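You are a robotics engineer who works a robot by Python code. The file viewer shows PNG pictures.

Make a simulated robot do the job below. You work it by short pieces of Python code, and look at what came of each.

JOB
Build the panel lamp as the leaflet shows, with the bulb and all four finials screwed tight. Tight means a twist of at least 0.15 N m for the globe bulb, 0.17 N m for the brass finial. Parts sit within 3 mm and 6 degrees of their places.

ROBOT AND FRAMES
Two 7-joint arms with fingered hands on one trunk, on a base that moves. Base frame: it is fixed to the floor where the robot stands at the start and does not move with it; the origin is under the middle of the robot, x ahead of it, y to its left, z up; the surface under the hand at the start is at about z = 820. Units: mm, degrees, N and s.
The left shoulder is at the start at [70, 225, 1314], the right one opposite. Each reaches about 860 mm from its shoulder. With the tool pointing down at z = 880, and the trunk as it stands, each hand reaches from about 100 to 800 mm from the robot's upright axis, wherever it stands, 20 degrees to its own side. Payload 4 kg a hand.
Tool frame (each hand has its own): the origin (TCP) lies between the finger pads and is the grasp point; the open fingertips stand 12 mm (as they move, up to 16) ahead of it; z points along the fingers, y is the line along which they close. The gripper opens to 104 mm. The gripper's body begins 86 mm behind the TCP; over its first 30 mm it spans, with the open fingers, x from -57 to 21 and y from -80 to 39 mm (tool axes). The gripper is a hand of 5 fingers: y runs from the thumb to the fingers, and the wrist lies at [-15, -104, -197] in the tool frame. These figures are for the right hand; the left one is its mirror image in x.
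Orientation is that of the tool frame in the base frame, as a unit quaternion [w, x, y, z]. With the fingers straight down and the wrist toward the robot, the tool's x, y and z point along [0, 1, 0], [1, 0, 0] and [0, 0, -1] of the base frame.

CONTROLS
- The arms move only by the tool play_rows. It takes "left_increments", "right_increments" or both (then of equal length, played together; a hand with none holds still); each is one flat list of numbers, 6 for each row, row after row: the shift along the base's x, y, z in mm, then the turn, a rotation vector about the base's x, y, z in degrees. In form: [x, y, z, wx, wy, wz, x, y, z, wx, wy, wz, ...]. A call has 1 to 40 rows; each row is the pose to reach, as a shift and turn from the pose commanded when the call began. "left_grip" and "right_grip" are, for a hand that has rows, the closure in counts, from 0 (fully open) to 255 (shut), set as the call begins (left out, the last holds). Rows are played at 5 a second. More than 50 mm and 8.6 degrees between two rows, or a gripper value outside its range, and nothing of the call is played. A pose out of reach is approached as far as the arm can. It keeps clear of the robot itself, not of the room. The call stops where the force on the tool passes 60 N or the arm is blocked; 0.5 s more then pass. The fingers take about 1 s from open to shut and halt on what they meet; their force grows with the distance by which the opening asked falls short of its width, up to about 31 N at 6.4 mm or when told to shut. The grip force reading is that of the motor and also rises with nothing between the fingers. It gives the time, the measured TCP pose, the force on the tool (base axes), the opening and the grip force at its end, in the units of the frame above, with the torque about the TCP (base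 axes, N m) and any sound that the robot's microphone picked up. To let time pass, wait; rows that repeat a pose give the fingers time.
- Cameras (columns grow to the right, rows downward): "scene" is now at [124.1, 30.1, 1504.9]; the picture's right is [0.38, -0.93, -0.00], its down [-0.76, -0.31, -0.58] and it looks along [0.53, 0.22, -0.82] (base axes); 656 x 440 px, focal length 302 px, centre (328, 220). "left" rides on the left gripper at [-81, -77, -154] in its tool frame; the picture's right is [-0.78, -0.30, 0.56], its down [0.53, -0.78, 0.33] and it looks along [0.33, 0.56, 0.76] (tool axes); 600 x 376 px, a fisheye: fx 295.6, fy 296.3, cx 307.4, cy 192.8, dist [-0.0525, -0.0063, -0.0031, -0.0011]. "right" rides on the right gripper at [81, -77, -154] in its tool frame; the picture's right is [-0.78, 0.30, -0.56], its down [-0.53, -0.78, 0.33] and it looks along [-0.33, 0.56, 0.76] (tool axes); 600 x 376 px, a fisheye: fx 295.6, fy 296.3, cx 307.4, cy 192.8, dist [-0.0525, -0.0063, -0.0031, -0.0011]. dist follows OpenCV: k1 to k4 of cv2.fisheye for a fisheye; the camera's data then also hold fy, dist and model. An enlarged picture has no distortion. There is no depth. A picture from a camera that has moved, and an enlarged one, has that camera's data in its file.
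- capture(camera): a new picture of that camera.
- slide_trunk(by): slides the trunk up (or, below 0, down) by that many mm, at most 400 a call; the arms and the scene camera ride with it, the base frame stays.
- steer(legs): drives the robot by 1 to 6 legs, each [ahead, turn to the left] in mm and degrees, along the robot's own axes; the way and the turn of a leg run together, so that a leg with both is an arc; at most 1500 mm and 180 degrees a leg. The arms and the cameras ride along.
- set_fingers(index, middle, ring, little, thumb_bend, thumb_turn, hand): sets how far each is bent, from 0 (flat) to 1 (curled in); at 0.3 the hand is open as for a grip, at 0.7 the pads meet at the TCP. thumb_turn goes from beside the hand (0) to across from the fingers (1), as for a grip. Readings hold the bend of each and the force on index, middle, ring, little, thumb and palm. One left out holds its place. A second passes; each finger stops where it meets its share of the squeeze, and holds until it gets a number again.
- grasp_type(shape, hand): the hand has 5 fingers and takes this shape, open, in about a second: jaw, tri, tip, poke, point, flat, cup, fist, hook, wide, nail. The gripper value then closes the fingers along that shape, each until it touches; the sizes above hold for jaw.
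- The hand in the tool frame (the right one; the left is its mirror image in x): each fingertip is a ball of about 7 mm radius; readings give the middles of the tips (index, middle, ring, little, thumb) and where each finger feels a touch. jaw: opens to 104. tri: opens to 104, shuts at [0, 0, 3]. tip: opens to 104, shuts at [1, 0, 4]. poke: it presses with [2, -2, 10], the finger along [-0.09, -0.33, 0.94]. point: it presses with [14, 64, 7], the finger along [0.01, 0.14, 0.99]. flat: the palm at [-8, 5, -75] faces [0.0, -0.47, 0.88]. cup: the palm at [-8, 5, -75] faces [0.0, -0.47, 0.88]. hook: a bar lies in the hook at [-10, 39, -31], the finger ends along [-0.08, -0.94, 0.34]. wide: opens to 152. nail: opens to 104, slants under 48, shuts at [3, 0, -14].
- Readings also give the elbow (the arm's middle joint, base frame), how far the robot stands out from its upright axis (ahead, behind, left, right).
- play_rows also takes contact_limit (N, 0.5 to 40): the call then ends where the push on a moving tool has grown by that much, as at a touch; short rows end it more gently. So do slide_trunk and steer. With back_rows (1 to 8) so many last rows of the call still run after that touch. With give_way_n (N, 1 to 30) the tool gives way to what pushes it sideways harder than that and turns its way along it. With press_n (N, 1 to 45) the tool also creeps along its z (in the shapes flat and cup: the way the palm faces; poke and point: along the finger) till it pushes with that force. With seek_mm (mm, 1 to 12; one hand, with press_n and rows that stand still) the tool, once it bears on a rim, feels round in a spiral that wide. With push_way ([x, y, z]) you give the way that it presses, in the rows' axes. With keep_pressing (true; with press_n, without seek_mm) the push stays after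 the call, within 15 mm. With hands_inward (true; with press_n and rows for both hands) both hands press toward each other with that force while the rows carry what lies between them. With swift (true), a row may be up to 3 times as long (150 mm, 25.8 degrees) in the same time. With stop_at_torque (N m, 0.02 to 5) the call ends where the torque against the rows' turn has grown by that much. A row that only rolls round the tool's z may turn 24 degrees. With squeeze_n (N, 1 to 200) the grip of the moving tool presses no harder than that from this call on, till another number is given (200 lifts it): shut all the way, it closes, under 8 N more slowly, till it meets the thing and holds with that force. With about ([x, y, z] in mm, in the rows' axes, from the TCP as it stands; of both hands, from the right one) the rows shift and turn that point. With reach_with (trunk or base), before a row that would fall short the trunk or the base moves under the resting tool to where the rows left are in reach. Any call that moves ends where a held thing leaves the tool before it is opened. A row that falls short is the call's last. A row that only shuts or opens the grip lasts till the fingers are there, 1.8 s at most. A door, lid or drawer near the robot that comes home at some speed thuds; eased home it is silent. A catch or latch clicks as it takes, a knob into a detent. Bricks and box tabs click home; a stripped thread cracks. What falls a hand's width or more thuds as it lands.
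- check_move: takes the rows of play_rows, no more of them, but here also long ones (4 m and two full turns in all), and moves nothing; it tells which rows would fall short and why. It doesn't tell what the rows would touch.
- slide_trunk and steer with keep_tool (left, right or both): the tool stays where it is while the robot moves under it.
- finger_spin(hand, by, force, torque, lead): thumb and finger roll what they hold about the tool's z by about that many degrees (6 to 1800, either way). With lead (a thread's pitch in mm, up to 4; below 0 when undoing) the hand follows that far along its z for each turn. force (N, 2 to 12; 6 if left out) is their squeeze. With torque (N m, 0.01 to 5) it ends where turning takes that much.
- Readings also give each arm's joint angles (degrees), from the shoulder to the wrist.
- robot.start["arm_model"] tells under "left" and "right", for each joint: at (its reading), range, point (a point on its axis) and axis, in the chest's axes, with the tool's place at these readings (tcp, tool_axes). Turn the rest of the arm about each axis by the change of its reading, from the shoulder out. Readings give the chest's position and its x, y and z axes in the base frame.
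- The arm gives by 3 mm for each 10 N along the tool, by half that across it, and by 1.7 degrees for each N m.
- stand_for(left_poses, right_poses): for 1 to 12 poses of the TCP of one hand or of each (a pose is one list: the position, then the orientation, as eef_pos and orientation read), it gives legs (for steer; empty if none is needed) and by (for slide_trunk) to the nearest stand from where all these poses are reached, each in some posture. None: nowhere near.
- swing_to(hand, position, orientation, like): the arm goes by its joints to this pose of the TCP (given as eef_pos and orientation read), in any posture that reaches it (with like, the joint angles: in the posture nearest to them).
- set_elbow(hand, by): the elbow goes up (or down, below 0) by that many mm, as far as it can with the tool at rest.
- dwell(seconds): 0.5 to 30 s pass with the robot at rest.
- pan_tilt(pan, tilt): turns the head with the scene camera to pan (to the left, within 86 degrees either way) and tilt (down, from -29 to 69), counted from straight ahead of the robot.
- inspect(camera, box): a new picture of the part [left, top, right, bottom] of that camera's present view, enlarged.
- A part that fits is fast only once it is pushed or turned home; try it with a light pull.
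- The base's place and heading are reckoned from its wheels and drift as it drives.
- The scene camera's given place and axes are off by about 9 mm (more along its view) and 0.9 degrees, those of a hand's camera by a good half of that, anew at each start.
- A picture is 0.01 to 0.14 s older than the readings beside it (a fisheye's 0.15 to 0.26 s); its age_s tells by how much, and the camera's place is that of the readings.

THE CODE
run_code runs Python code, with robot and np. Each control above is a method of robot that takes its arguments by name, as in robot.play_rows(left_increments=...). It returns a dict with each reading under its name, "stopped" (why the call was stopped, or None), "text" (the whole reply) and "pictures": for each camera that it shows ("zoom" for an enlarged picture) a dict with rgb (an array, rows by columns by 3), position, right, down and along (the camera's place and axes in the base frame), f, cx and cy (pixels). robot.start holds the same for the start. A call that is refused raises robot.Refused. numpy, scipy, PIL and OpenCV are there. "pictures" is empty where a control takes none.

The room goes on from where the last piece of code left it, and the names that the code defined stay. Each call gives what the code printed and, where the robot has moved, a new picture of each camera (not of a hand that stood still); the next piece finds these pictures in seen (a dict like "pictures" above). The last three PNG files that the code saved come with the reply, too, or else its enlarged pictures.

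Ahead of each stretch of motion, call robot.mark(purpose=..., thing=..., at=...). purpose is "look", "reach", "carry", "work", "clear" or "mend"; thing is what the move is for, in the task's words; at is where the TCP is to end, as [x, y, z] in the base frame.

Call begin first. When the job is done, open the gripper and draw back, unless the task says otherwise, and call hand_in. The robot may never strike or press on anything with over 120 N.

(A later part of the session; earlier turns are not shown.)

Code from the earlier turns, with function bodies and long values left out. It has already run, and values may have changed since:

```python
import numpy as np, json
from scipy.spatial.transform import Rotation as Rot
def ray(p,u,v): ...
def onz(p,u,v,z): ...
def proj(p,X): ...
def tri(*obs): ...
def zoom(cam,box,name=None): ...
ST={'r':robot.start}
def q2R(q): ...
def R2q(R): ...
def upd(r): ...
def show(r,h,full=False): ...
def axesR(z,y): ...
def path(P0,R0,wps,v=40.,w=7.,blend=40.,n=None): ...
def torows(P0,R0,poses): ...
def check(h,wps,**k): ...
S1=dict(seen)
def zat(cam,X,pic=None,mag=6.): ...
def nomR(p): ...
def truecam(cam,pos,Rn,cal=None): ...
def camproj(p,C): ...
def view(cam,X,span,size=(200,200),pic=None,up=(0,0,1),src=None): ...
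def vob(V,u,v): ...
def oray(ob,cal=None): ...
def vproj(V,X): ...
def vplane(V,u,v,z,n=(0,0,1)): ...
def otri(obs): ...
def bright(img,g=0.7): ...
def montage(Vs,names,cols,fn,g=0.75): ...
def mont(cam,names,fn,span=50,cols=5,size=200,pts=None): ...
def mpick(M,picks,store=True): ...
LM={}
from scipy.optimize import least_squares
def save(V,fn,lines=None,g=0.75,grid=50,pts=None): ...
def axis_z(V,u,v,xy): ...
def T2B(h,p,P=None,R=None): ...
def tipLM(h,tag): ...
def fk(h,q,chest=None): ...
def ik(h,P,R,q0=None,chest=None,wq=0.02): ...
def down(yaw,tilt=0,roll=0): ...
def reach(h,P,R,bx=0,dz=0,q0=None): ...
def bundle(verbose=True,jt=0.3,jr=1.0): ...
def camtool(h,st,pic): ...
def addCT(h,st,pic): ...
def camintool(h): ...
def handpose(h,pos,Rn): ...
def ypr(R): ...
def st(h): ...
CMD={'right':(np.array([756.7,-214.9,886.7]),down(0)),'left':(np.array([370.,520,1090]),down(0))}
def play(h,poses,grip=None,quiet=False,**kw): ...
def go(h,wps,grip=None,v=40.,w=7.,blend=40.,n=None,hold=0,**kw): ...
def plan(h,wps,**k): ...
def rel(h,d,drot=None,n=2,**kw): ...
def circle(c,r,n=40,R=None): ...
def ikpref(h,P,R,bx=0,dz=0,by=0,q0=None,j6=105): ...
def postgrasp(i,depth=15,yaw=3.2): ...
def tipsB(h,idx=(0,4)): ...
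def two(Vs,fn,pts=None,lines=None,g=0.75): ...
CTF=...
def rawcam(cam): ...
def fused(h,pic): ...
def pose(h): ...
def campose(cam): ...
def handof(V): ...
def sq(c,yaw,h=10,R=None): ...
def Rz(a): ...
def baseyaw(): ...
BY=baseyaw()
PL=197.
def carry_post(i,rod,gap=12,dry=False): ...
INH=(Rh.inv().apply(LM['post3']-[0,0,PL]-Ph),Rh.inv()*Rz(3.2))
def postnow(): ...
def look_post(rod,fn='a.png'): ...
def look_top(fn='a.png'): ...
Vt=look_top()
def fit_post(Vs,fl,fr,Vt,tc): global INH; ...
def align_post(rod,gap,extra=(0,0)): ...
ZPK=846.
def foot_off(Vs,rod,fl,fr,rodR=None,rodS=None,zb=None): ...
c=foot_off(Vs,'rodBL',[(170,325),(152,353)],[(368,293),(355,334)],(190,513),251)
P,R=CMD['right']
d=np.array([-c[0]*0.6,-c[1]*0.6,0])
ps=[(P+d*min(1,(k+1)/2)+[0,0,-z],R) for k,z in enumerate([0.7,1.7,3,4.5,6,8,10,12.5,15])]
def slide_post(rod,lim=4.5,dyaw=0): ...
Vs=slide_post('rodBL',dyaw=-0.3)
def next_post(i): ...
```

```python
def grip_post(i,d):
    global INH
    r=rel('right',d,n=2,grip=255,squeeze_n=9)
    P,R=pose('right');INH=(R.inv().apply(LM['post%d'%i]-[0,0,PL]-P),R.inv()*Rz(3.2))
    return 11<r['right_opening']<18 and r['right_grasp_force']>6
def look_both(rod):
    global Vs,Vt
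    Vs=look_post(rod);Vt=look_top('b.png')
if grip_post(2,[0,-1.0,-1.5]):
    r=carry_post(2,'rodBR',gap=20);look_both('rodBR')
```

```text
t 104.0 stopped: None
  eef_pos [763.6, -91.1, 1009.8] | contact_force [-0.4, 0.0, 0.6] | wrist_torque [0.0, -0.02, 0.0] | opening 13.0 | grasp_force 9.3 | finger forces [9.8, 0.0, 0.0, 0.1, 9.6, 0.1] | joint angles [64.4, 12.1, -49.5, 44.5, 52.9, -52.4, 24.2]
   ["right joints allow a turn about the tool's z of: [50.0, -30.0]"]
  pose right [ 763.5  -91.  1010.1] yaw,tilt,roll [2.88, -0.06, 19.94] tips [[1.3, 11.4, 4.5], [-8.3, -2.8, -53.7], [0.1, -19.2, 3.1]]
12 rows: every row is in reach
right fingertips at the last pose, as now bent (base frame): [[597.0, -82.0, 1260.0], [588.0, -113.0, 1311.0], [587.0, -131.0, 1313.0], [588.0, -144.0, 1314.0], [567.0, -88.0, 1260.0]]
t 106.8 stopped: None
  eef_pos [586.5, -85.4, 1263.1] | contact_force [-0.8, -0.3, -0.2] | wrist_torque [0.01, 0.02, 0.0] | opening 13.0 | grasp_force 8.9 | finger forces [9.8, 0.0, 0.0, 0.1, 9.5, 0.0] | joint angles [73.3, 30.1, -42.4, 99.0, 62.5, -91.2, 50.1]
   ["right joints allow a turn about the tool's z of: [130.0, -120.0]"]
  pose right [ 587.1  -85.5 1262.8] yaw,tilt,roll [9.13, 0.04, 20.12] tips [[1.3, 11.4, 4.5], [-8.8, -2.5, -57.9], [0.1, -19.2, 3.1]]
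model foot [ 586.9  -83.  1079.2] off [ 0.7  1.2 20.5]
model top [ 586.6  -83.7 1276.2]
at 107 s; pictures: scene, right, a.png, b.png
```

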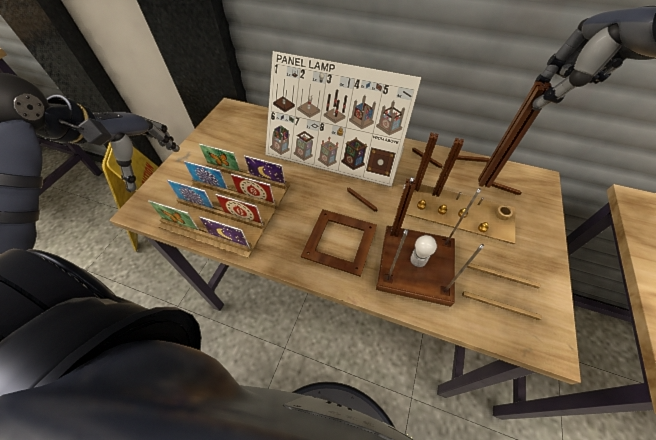

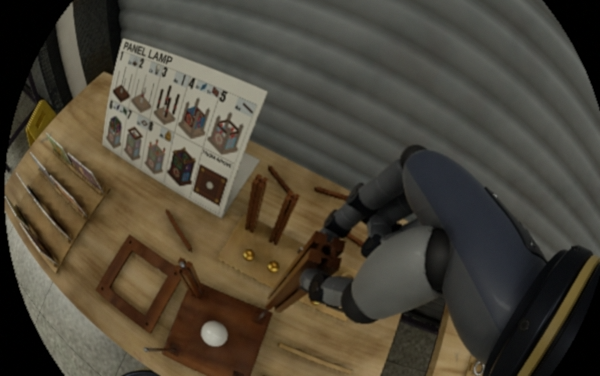

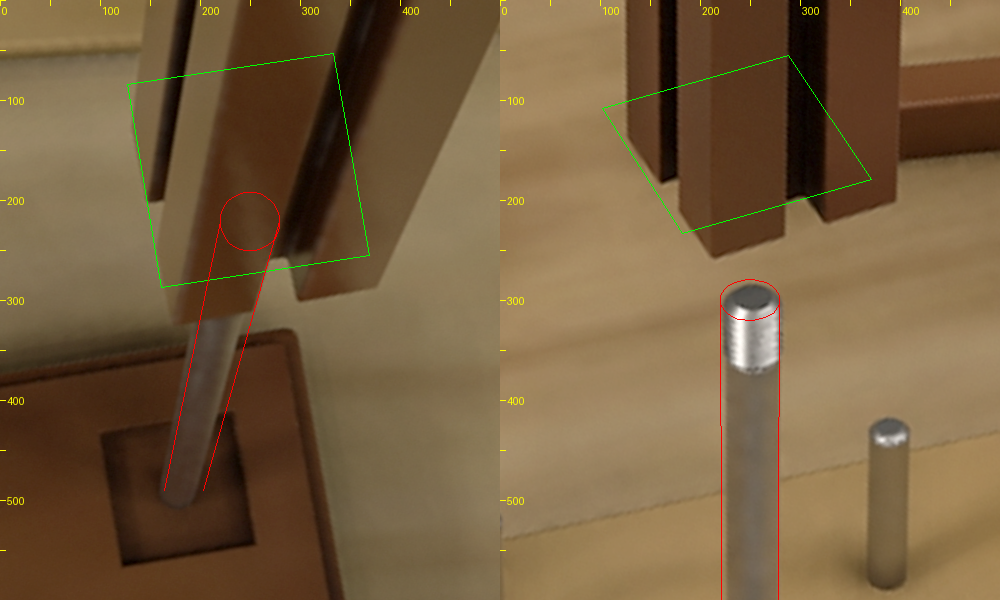

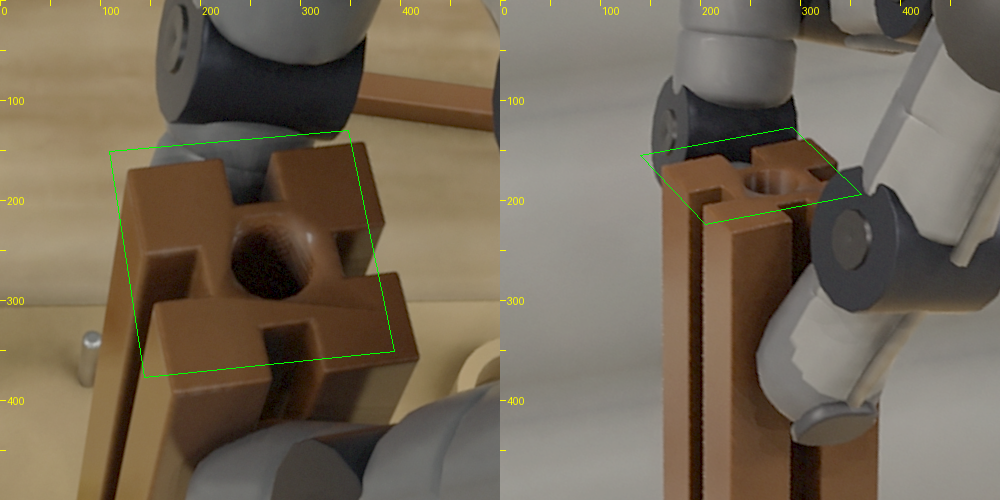

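```python
OVR={}
_fused=fused
def stkey(h): return tuple(ST['r'][h+'_eef_pos'])+tuple(ST['r'][h+'_orientation'])
def fused(h,pic):
    o=OVR.get(h)
    if o and o[0]==stkey(h): return o[1],o[2]
    return _fused(h,pic)
def refine(h,obs,views,st_=0.45,sr=2.2,sig=0.2):
    """obs: [(V,u,v,X)]; corrects the hand's pose (and the given views) so that known points fall on their picks"""
    P,R=handof(obs[0][0]);p,Rc=CTF[h]
    def cam(x):
        R2=Rot.from_rotvec(x[3:]/1000)*R;P2=P+x[:3];return P2,R2,P2+R2.apply(p),(R2*Rc).as_matrix()
    def f(x):
        _,_,pos,Rn=cam(x);e=[]
        for V,u,v,X in obs:
            ob=vob(V,u,v);ob.update(pos=pos,Rn=Rn);o,d=oray(ob);w=np.array(X)-o;e.append((w-d*(w@d))/sig)
        return np.r_[np.concatenate(e),x[:3]/st_,x[3:]/sr]
    s=least_squares(f,np.zeros(6));P2,R2,pos,Rn=cam(s.x);print('refine',h,s.x,'cost',round(s.cost,1))
    for V in views:
        if V['cam']==h: V['pos']=pos;V['Rn']=Rn
    OVR[h]=(stkey(h),P2,R2)
def rodfoot(rod): return np.r_[LM[rod][:2],ZPK]
refine('right',[(Vs[0],179,490,rodfoot('rodBR'))],Vs+Vt)
fit_post(Vs,[(176,324),(211,259)],[(377,287),(395,202)],Vt,[(127,170),(364,142),(420,356),(174,391)])
def step_to(tgt,n=5):
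    P,R=CMD['right'];Pt,Rt=tgt;ps=[]
    for k in range(1,n+1):
        a=min(1,k/(n-2));b=[0.15,0.4,0.65,0.87,1][k-1] if n==5 else k/n
        ps.append((np.r_[P[:2]+(Pt[:2]-P[:2])*a,P[2]+(Pt[2]-P[2])*b],Rot.from_rotvec((Rt*R.inv()).as_rotvec()*a)*R))
    return play('right',ps)
r=step_to(align_post('rodBR',5));Vs=look_post('rodBR')
```

```text
refine right [-0.3 -0.1 -0.  -0.7  3.3  0. ] cost 1.5
foot [ 582.6  -84.  1079.3] top [ 585.3  -85.5 1276.3] yaws [11.3 12.1 11.1] res [0.1, 0.1] [0.2, 0.2] z tri/model 1079.4919125831525 1079.116699401905
shift [  1.    1.1 -15.6] turn [-0.5 -0.8 -2. ]
t 108.1 stopped: None
  eef_pos [588.5, -86.2, 1247.5] | contact_force [0.9, 0.7, -0.8] | wrist_torque [-0.02, -0.02, -0.02] | opening 13.0 | grasp_force 9.5 | finger forces [9.8, 0.0, 0.1, 0.0, 9.5, 0.1] | joint angles [71.4, 30.5, -43.3, 100.8, 59.8, -90.1, 52.3]
   ["right joints allow a turn about the tool's z of: [130.0, -130.0]"]
  pose right [ 588.4  -85.5 1247.3] yaw,tilt,roll [7.3, 0.56, 19.73] tips [[1.3, 11.4, 4.5], [-8.8, -2.5, -57.9], [1.3, -18.4, 3.3]]
model foot [ 586.7  -84.6 1063.8] off [ 0.6 -0.4  5.2]
at 108 s; pictures: scene, right, a.png
```

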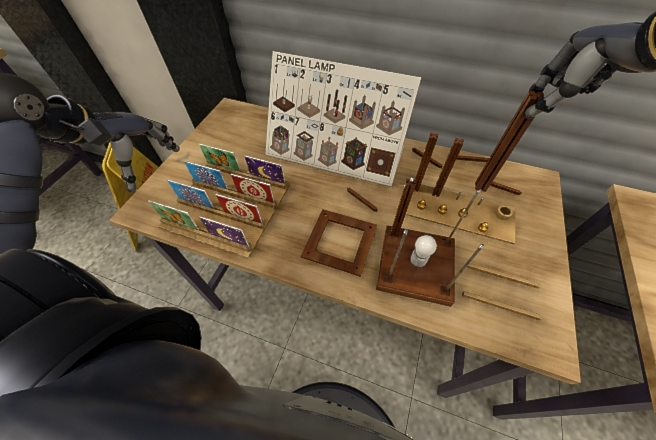

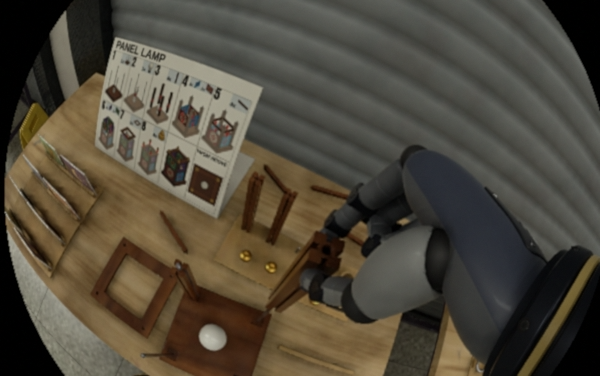

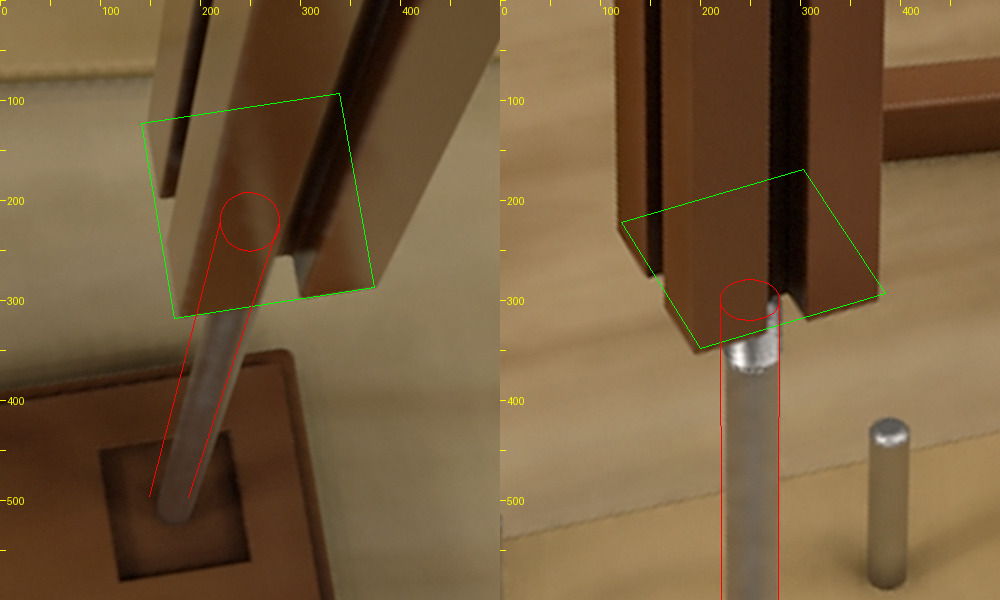

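```python
def enter_post(c,gain=0.8):
    P,R=CMD['right'];d=np.array([-c[0],-c[1],0])*gain
    ps=[(P+d*min(1,(k+1)/2)+[0,0,-z],R) for k,z in enumerate([1,2.5,4,5.5,7,9,11,14,18])]
    r=play('right',ps,contact_limit=3);return r['stopped'] is None
c=foot_off(Vs,'rodBR',[(180,318),(196,353)],[(380,286),(380,299)],(175,507),253)
if np.hypot(c[0],c[1])<1.5 and enter_post(c): Vs=slide_post('rodBR')
else: Vs=look_post('rodBR')
```

```text
pix corr [ 8.8 -1.2] [3. 0.] tri [0.8 0.  4.4] right [ 0.6 -0.2  5.2] scene [0.  0.5 5.2] yaw 10.2 [0.2, 0.2] [0.3, 0.3]
t 110.4 stopped: None
  eef_pos [588.0, -84.5, 1228.8] | contact_force [0.6, -0.5, -0.4] | wrist_torque [0.0, 0.01, -0.03] | opening 13.0 | grasp_force 9.4 | finger forces [9.8, 0.0, 0.0, 0.1, 9.6, 0.0] | joint angles [70.0, 31.7, -44.9, 101.8, 59.2, -87.8, 52.8]
   ["right joints allow a turn about the tool's z of: [140.0, -130.0]"]
  pose right [ 588.3  -84.9 1229.3] yaw,tilt,roll [7.31, 0.61, 19.64] tips [[1.3, 11.4, 4.5], [-8.8, -2.5, -57.9], [1.3, -18.4, 3.3]]
top off [ 0.5 -0.5 -0. ] lean [-0.1  0.1  0. ]
t 119.7 stopped: stopped in row 18 (right hand): the force on the tool changed by as much as was asked; the commanded pose now lies on the row's line, as far along as the tool got
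  eef_pos [587.0, -85.0, 1031.3] | contact_force [0.5, 0.6, 0.3] | wrist_torque [0.02, -0.05, 0.02] | opening 12.1 | grasp_force 9.2 | finger forces [10.7, 0.1, 0.0, 0.1, 10.2, 0.0] | joint angles [48.5, 34.9, -51.9, 101.3, 44.6, -66.0, 51.0]
   ["right joints allow a turn about the tool's z of: [150.0, -180.0]", "stopped in row 18 (right hand): the force on the tool changed by as much as was asked; the commanded pose now lies on the row's line, as far along as the tool got"]
  pose right [ 586.7  -84.1 1030.9] yaw,tilt,roll [7.35, 0.58, 19.76] tips [[1.3, 11.4, 4.5], [-8.8, -2.3, -59.3], [0.4, -17.9, 2.7]]
model foot [585.  -83.1 847.4]
at 120 s; pictures: scene, right, a.png
```

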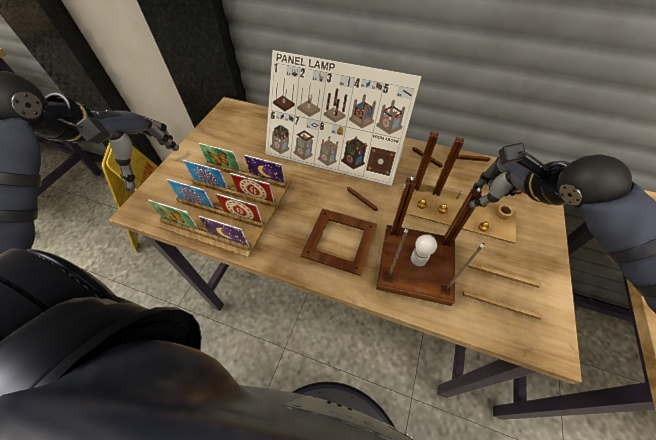

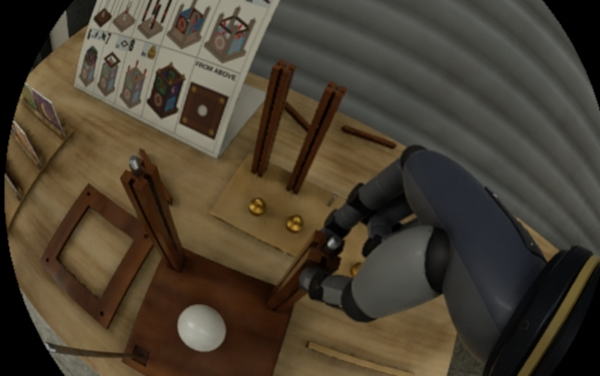

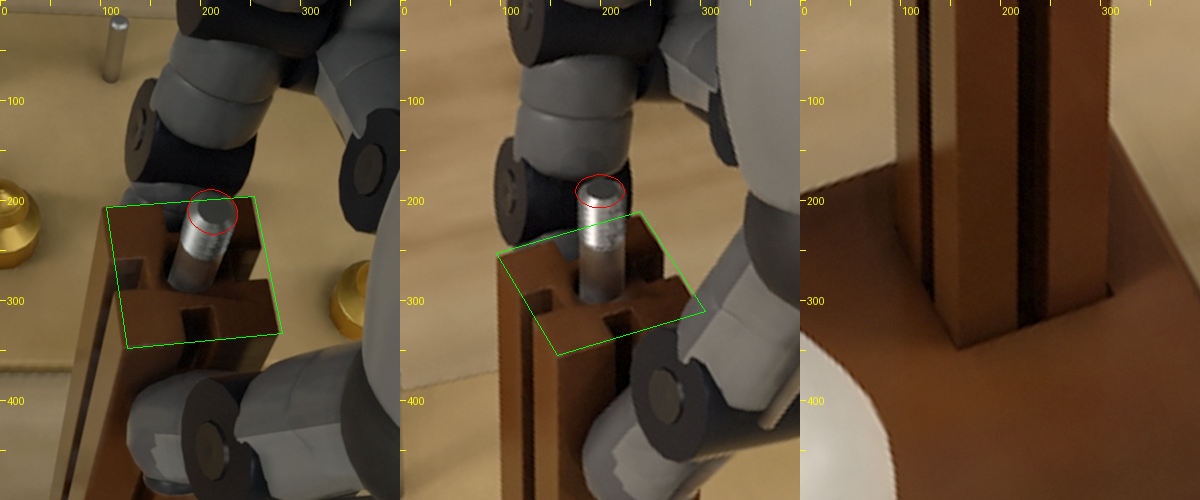

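```python
next_post(1)
```

```text
every row is in reach
t 123.7 stopped: None
  eef_pos [761.1, -31.5, 1012.3] | contact_force [-0.2, -0.6, -0.3] | wrist_torque [0.01, 0.0, 0.01] | opening 46.8 | grasp_force 0.0 | finger forces [0.1, 0.1, 0.0, 0.1, 0.0, 0.1] | joint angles [65.5, 5.6, -50.6, 41.6, 48.1, -51.7, 29.3]
   ["right joints allow a turn about the tool's z of: [40.0, -30.0]"]
  pose right [ 761.   -31.7 1012.4] yaw,tilt,roll [3.11, 0.02, 19.93] tips [[0.0, 30.5, 4.4], [-9.6, -3.7, -47.0], [-0.2, -30.7, 3.4]]
pinch centre - post [  0.7  -1.3 -14.9]
at 124 s; pictures: scene, right, a.png
```

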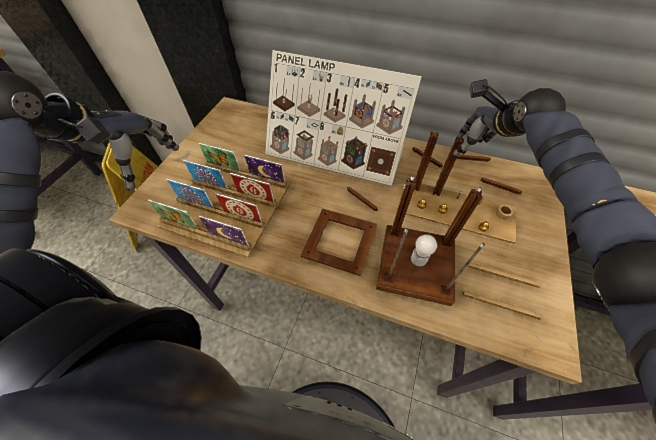

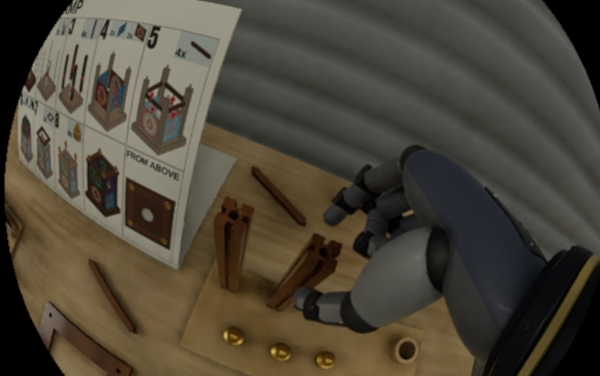

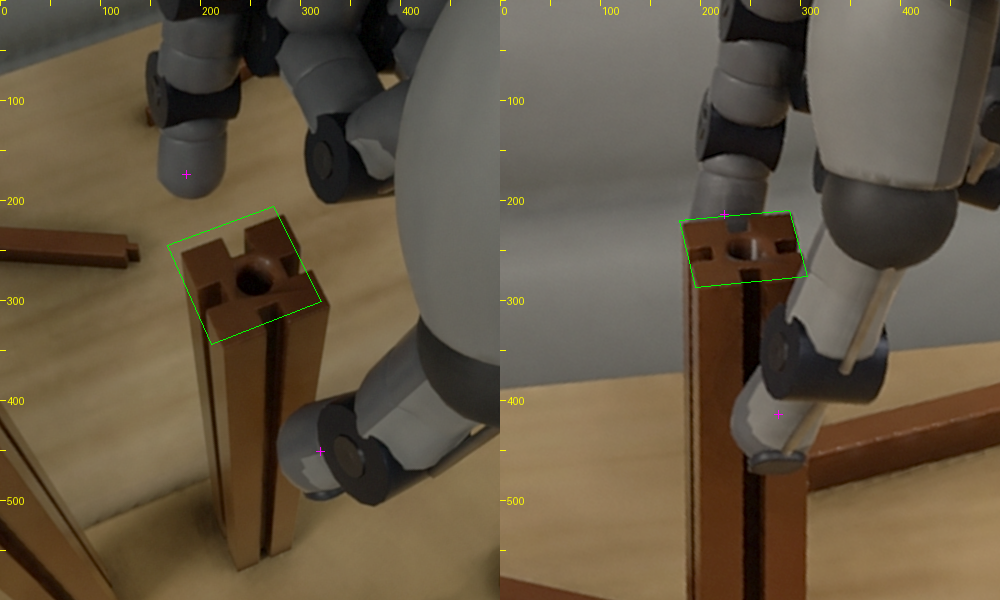

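```python
pic=campose('right')
def leafpt(u,v):
    o,d=ray(S1['scene'],u,v);return o,d
Lf=[]
for (us,vs),(ur,vr) in [((362,110),(107,82)),((393,117),(160,122)),((354,153),(101,180)),((280,139),(28,140))]:
    X,e=tri((S1['scene'],us,vs),(pic,ur,vr));Lf.append(X);print(X,e)
Vl=[view('right',X,125,(500,640)) for X in Lf]
montage(Vl[:2],['4','5'],2,'a.png');montage(Vl[2:],['end','6'],2,'b.png');
```

```text
[ 822.3  214.1 1005.1] [2.7, 2.7]
[ 806.6  121.7 1012.1] [8.8, 8.8]
[765.7 208.6 901. ] [2.6, 2.6]
[750.1 441.9 881.5] [9.8, 9.8]
at 124 s; pictures: a.png, b.png
```

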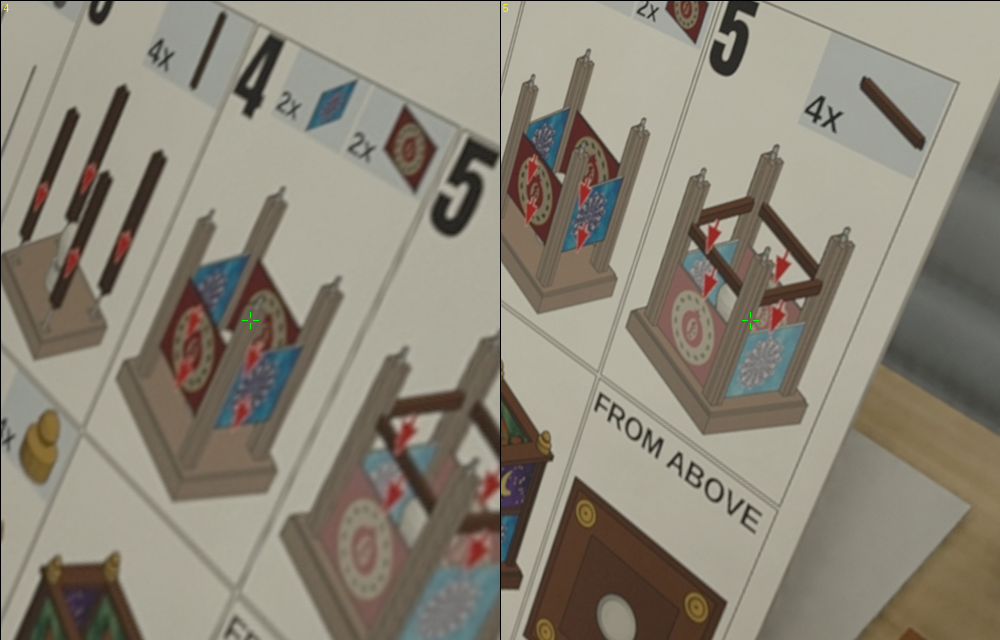

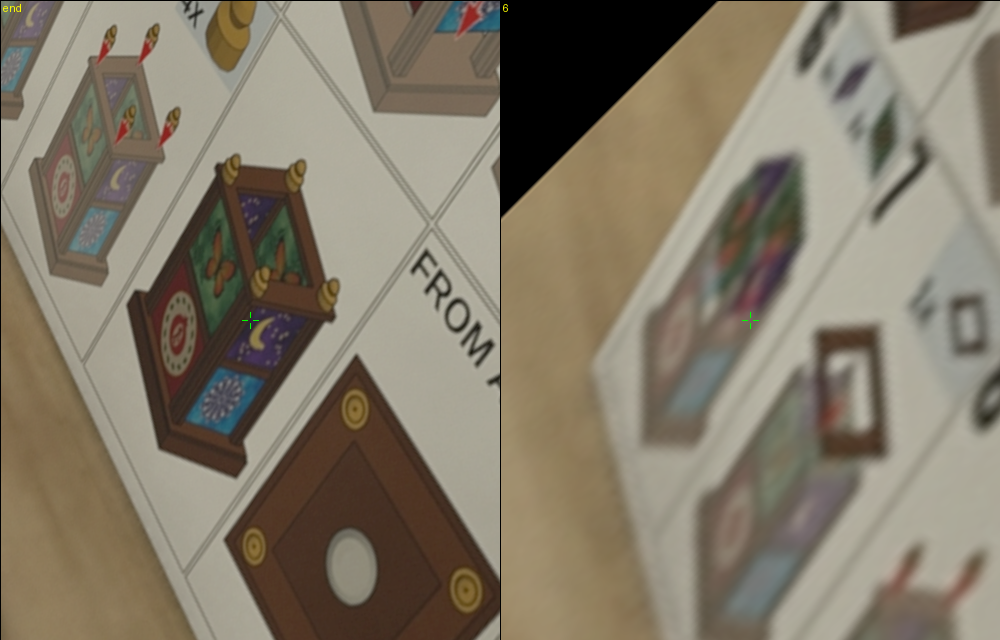

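```python
if grip_post(1,[0,0.3,-0.3]):
    carry_post(1,'rodFL',gap=20,dry=True)
    ps=None
```

```text
t 126.0 stopped: None
  eef_pos [759.4, -30.8, 1012.0] | contact_force [-0.5, -0.1, 0.2] | wrist_torque [-0.01, 0.0, 0.0] | opening 15.2 | grasp_force 9.2 | finger forces [8.9, 0.0, 0.1, 0.1, 8.6, 0.1] | joint angles [65.4, 5.7, -50.7, 42.1, 47.8, -51.8, 29.7]
   ["right joints allow a turn about the tool's z of: [40.0, -30.0]"]
  pose right [ 759.8  -30.6 1011.5] yaw,tilt,roll [3.06, 0.08, 19.85] tips [[0.6, 13.9, 4.2], [-7.8, -3.3, -55.1], [-0.6, -15.8, 2.6]]
16 rows: every row is in reach
right fingertips at the last pose, as now bent (base frame): [[450.0, 25.0, 1259.0], [437.0, -5.0, 1312.0], [436.0, -23.0, 1313.0], [438.0, -36.0, 1315.0], [420.0, 20.0, 1260.0]]
at 126 s; pictures: scene, right
```

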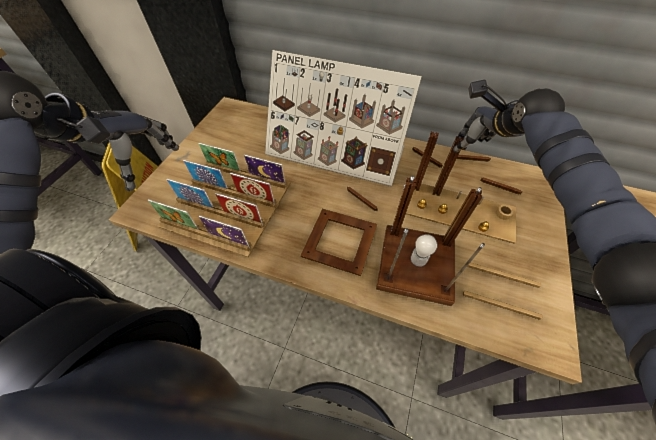

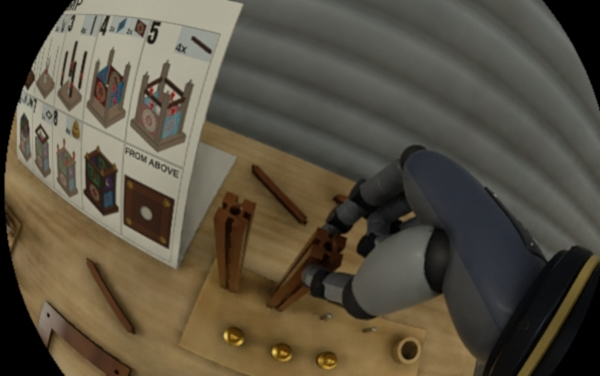

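```python
r=carry_post(1,'rodFL',gap=20);look_both('rodFL')
```

```text
16 rows: every row is in reach
right fingertips at the last pose, as now bent (base frame): [[450.0, 25.0, 1259.0], [437.0, -5.0, 1312.0], [436.0, -23.0, 1313.0], [438.0, -36.0, 1315.0], [420.0, 20.0, 1260.0]]
t 129.8 stopped: None
  eef_pos [435.6, 21.6, 1261.8] | contact_force [0.3, 0.2, -0.6] | wrist_torque [0.0, -0.01, -0.01] | opening 15.1 | grasp_force 9.0 | finger forces [9.1, 0.1, 0.0, 0.0, 9.0, 0.1] | joint angles [82.6, 23.4, -55.6, 123.3, 64.2, -99.0, 85.3]
   ["right joints allow a turn about the tool's z of: [130.0, -230.0]"]
  pose right [ 436.1   21.7 1262. ] yaw,tilt,roll [9.12, -0.12, 19.84] tips [[0.6, 13.9, 4.2], [-8.5, -2.7, -58.5], [-0.1, -15.2, 2.9]]
model foot [ 435.6   23.1 1077.1] off [-0.4  0.1 18.4]
model top [ 436.3   23.3 1274.1]
at 130 s; pictures: scene, right, a.png, b.png
```

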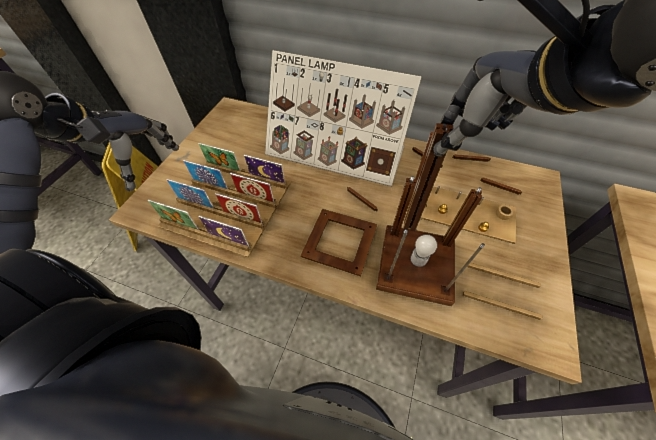

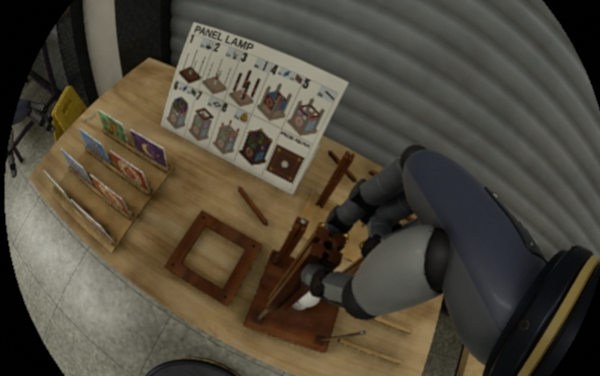

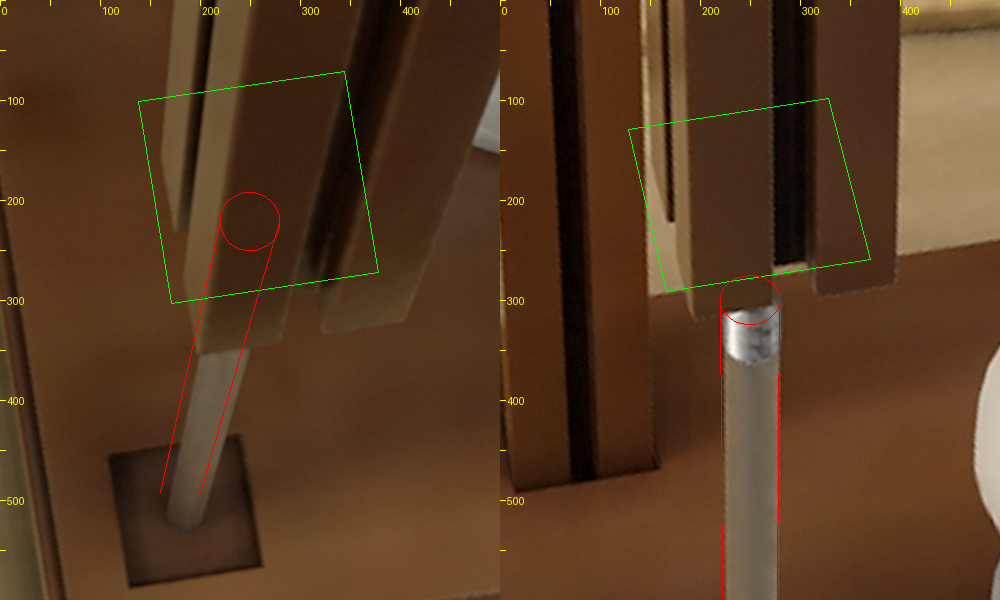

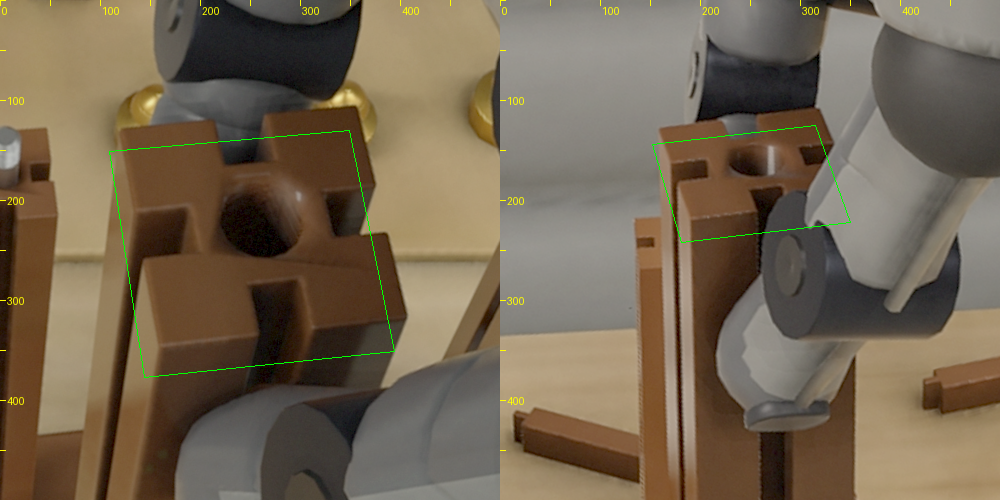

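```python
refine('right',[(Vs[0],185,514,rodfoot('rodFL'))],Vs+Vt)
fit_post(Vs,[(199,354),(194,320)],[(405,320),(397,286)],Vt,[(120,129),(359,106),(407,318),(162,346)])
r=step_to(align_post('rodFL',5));Vs=look_post('rodFL')
```

```text
refine right [ 0.3  0.2  0.   2.1 -3.  -0. ] cost 1.7
foot [ 431.6   21.2 1077.5] top [ 438.9   22.5 1274.5] yaws [10.1 10.6 10. ] res [0.3, 0.3] [0.3, 0.3] z tri/model 1077.9510599097835 1077.1077085818363
shift [ -2.4   0.6 -13.8] turn [ 0.3 -2.1 -0.8]
t 131.3 stopped: None
  eef_pos [433.1, 21.8, 1249.0] | contact_force [-0.7, -1.3, -0.1] | wrist_torque [0.0, -0.02, 0.02] | opening 14.2 | grasp_force 9.1 | finger forces [9.2, 0.1, 0.0, 0.0, 8.8, 0.0] | joint angles [80.9, 24.1, -57.2, 126.2, 60.5, -98.3, 87.0]
   ["right joints allow a turn about the tool's z of: [130.0, -240.0]"]
  pose right [ 433.2   21.9 1249.8] yaw,tilt,roll [8.63, 1.85, 19.87] tips [[0.6, 13.9, 4.2], [-8.5, -2.7, -58.5], [0.6, -16.1, 2.7]]
model foot [ 434.1   22.  1065.2] off [-1.9 -1.   6.5]
at 131 s; pictures: scene, right, a.png
```

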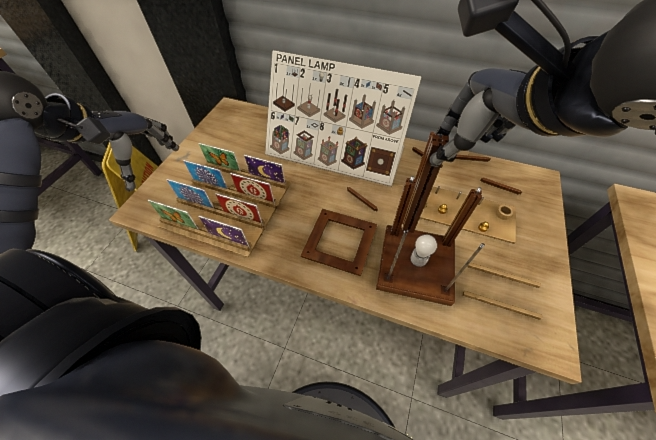

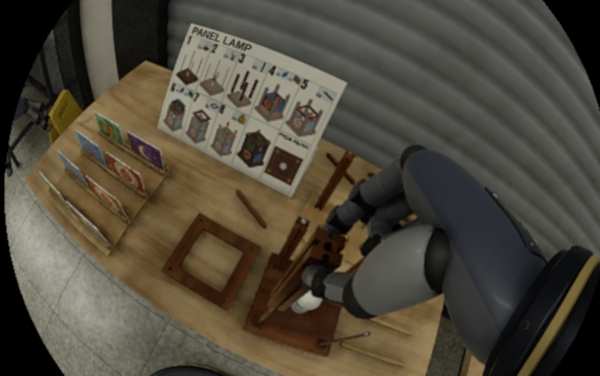

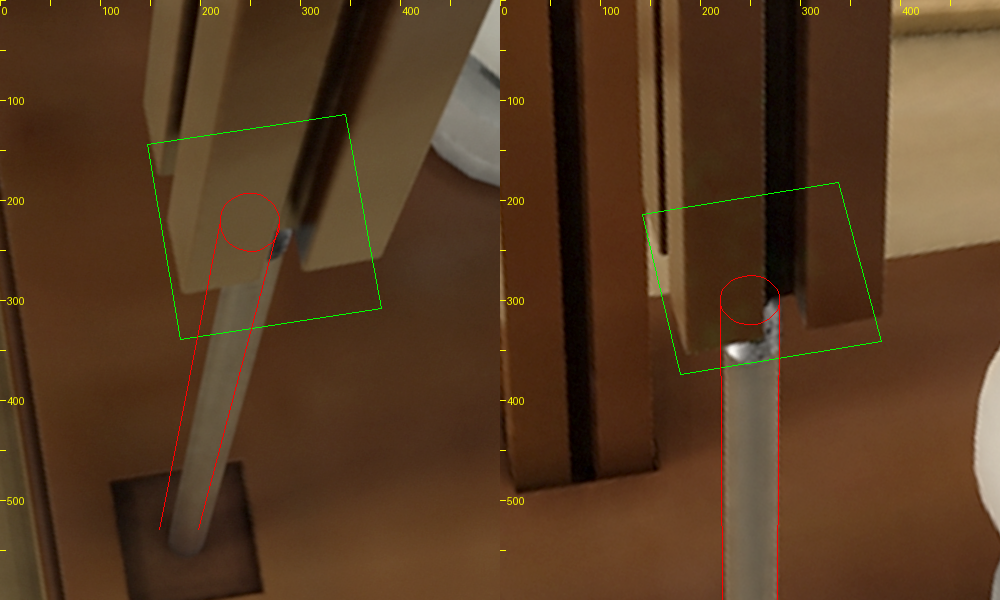

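```python
c=foot_off(Vs,'rodFL',[(184,293),(188,351)],[(384,259),(384,317)],(186,540),252)
refine('right',[(Vs[0],186,540,rodfoot('rodFL'))],Vs)
Vt=look_top('b.png')
```

```text
pix corr [10.1 -2.1] [2. 0.] tri [ 3.5 -1.1  2.8] right [ 2.7 -0.4  6.5] scene [ 1.  -1.4  6.5] yaw 10.9 [0.6, 0.6] [0.4, 0.4]
refine right [-0.1  0.3 -0.   3.   0.6  0. ] cost 1.3
model top [ 435.2   22.7 1262.2]
at 131 s; pictures: b.png
```

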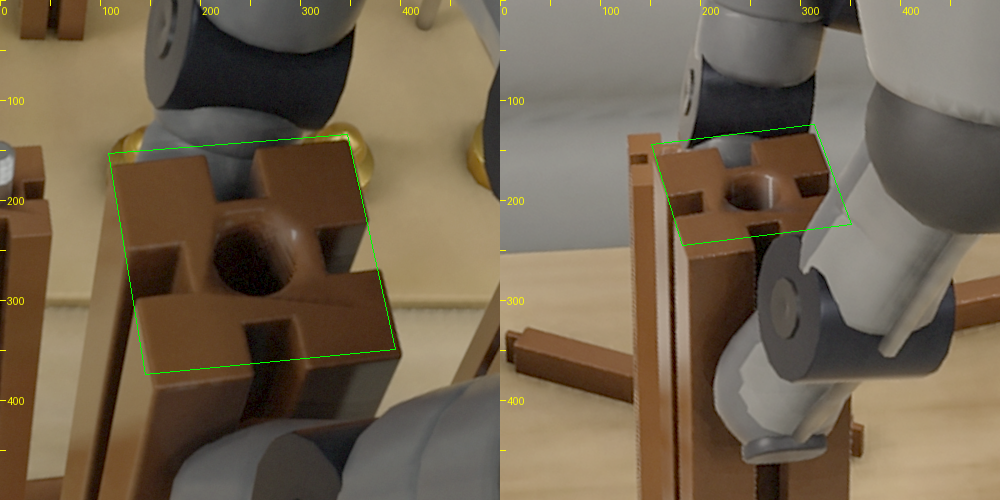

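```python
fit_post(Vs,[(184,293),(188,351)],[(384,259),(384,317)],Vt,[(111,165),(349,139),(402,354),(156,386)])
r=rel('right',[-2.3,1.0,-2.5],n=3)
Vs=look_post('rodFL')
```

```text
foot [ 439.4   22.3 1063.3] top [ 435.6   22.  1260.3] yaws [11.5 11.4 10.5] res [0.6, 0.6] [0.4, 0.4] z tri/model 1061.426652556774 1065.1872266463488
t 132.1 stopped: None
  eef_pos [431.7, 22.8, 1247.3] | contact_force [0.1, 0.7, -0.6] | wrist_torque [-0.02, 0.0, -0.01] | opening 14.2 | grasp_force 9.2 | finger forces [9.3, 0.1, 0.0, 0.1, 9.0, 0.1] | joint angles [80.7, 23.9, -57.4, 126.5, 60.2, -98.4, 87.3]
   ["right joints allow a turn about the tool's z of: [130.0, -240.0]"]
  pose right [ 431.4   23.  1247.4] yaw,tilt,roll [8.65, 1.83, 19.91] tips [[0.6, 13.9, 4.2], [-8.5, -2.7, -58.5], [-0.4, -14.9, 3.2]]
model foot [ 437.7   22.6 1060.9] off [ 1.6 -0.4  2.2]
at 132 s; pictures: scene, a.png
```

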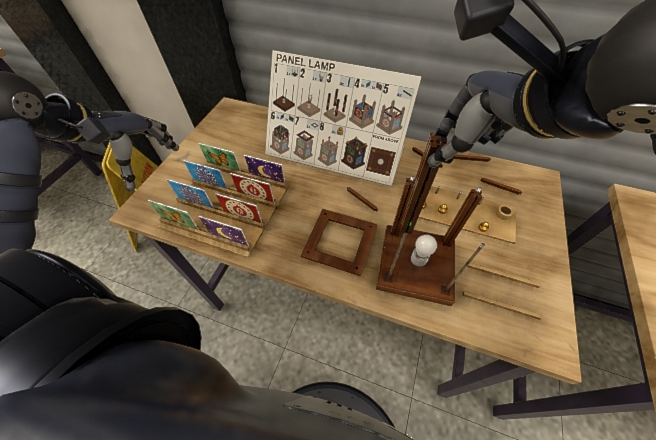

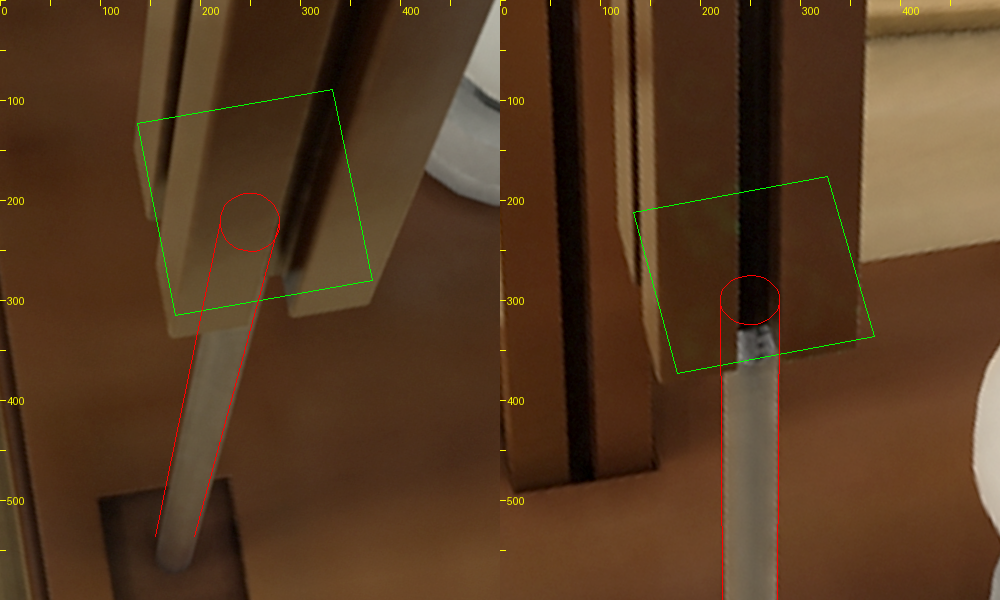

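```python
c=foot_off(Vs,'rodFL',[(171,337),(161,381)],[(370,303),(358,347)],(175,556),252,zb=1062)
if np.hypot(c[0],c[1])<1.8 and enter_post(c,0.7):
    Vs=look_post('rodFL');Vt=look_top('b.png')
else: Vs=look_post('rodFL')
```

```text
pix corr [2.8 6.5] [2. 0.] tri [-0.3  0.6  3.5] right [-0.2  0.1  3.3] scene [-0.3  1.2  3.3] yaw 10.8 [0.5, 0.5] [0.6, 0.6]
t 134.4 stopped: None
  eef_pos [432.1, 24.7, 1227.1] | contact_force [0.5, 0.7, -0.3] | wrist_torque [-0.05, 0.0, 0.04] | opening 14.2 | grasp_force 9.6 | finger forces [9.4, 0.0, 0.0, 0.1, 9.0, 0.1] | joint angles [78.4, 24.8, -59.1, 127.7, 57.5, -97.0, 87.4]
   ["right joints allow a turn about the tool's z of: [130.0, -240.0]"]
  pose right [ 432.5   24.  1228.1] yaw,tilt,roll [8.59, 1.85, 19.92] tips [[0.6, 13.9, 4.2], [-8.5, -2.7, -58.5], [-0.4, -14.9, 3.2]]
model foot [ 438.8   23.7 1041.6] off [  2.7   0.7 -17.1]
model top [ 434.9   23.8 1238.6]
at 134 s; pictures: scene, right, a.png, b.png
```

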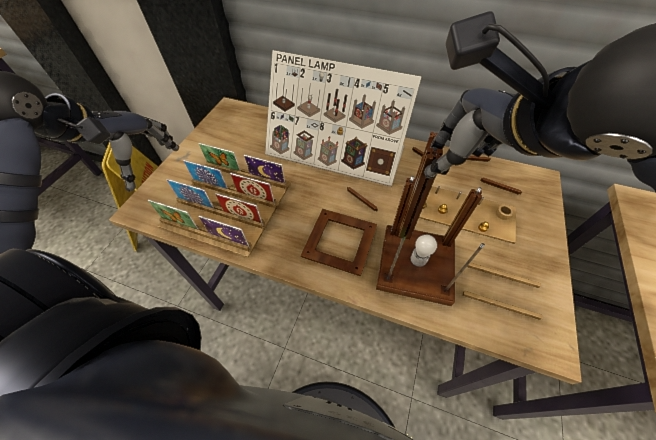

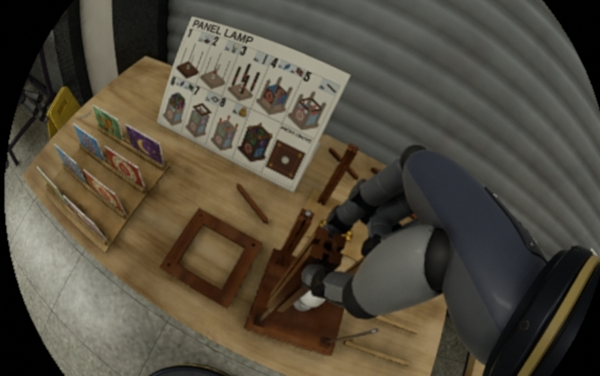

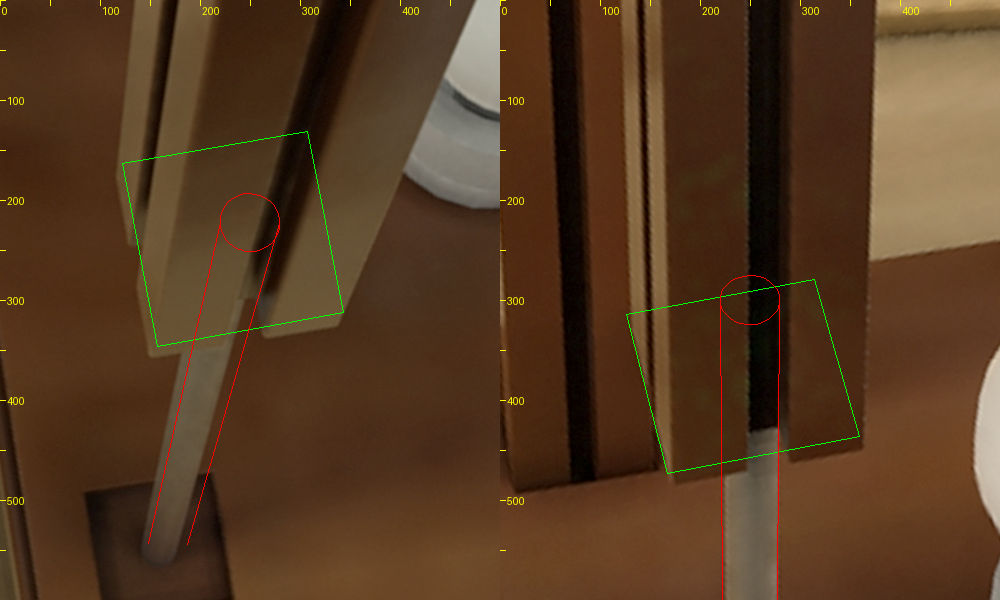

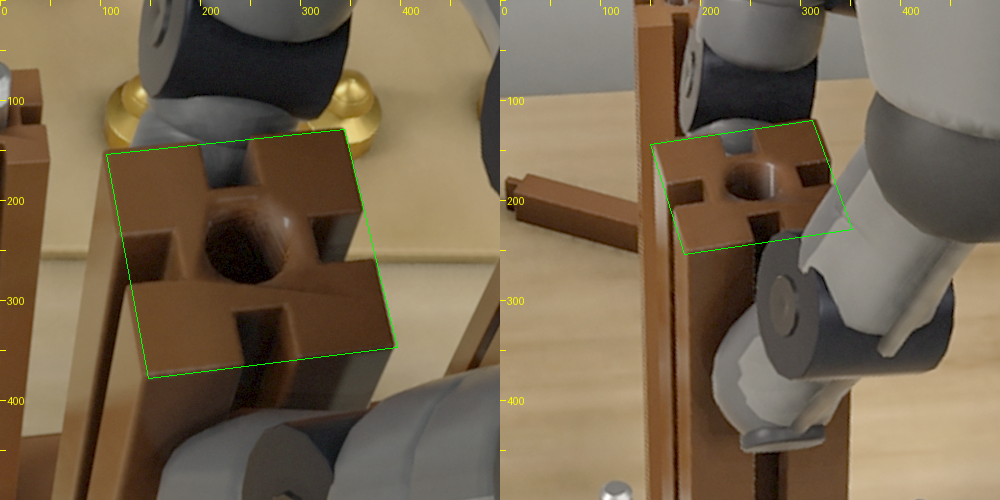

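```python
def pin_foot(rod):
    global INH
    b,Rb=postnow();t=b+Rb.apply([0,0,PL]);f=np.r_[LM[rod][:2],b[2]];Rp=axesR(t-f,Rb.apply([0,1,0]));P,R=pose('right');INH=(R.inv().apply(f-P),R.inv()*Rp)
    return Rp.as_euler('ZYX',degrees=True)[0]
y=pin_foot('rodFL');print(y)
Vs=slide_post('rodFL',dyaw=BY-y)
```

```text
11.080326939083552
top off [-1.2  0.9 -0. ] lean [ 0.3  0.3 -0. ]
t 143.1 stopped: None
  eef_pos [433.3, 20.8, 1030.6] | contact_force [3.4, 0.4, 2.8] | wrist_torque [-0.01, -0.02, -0.04] | opening 14.6 | grasp_force 8.7 | finger forces [11.4, 0.0, 0.1, 0.1, 7.9, 0.0] | joint angles [57.1, 31.0, -78.8, 126.9, 26.2, -78.8, 90.4]
   ["right joints allow a turn about the tool's z of: [90.0, -60.0]"]
  pose right [ 433.6   21.4 1030.6] yaw,tilt,roll [6.61, 1.8, 19.93] tips [[0.6, 13.9, 4.2], [-8.5, -2.7, -58.5], [-0.4, -14.9, 3.2]]
model foot [437.1  20.2 844.1]
at 143 s; pictures: scene, right, a.png
```

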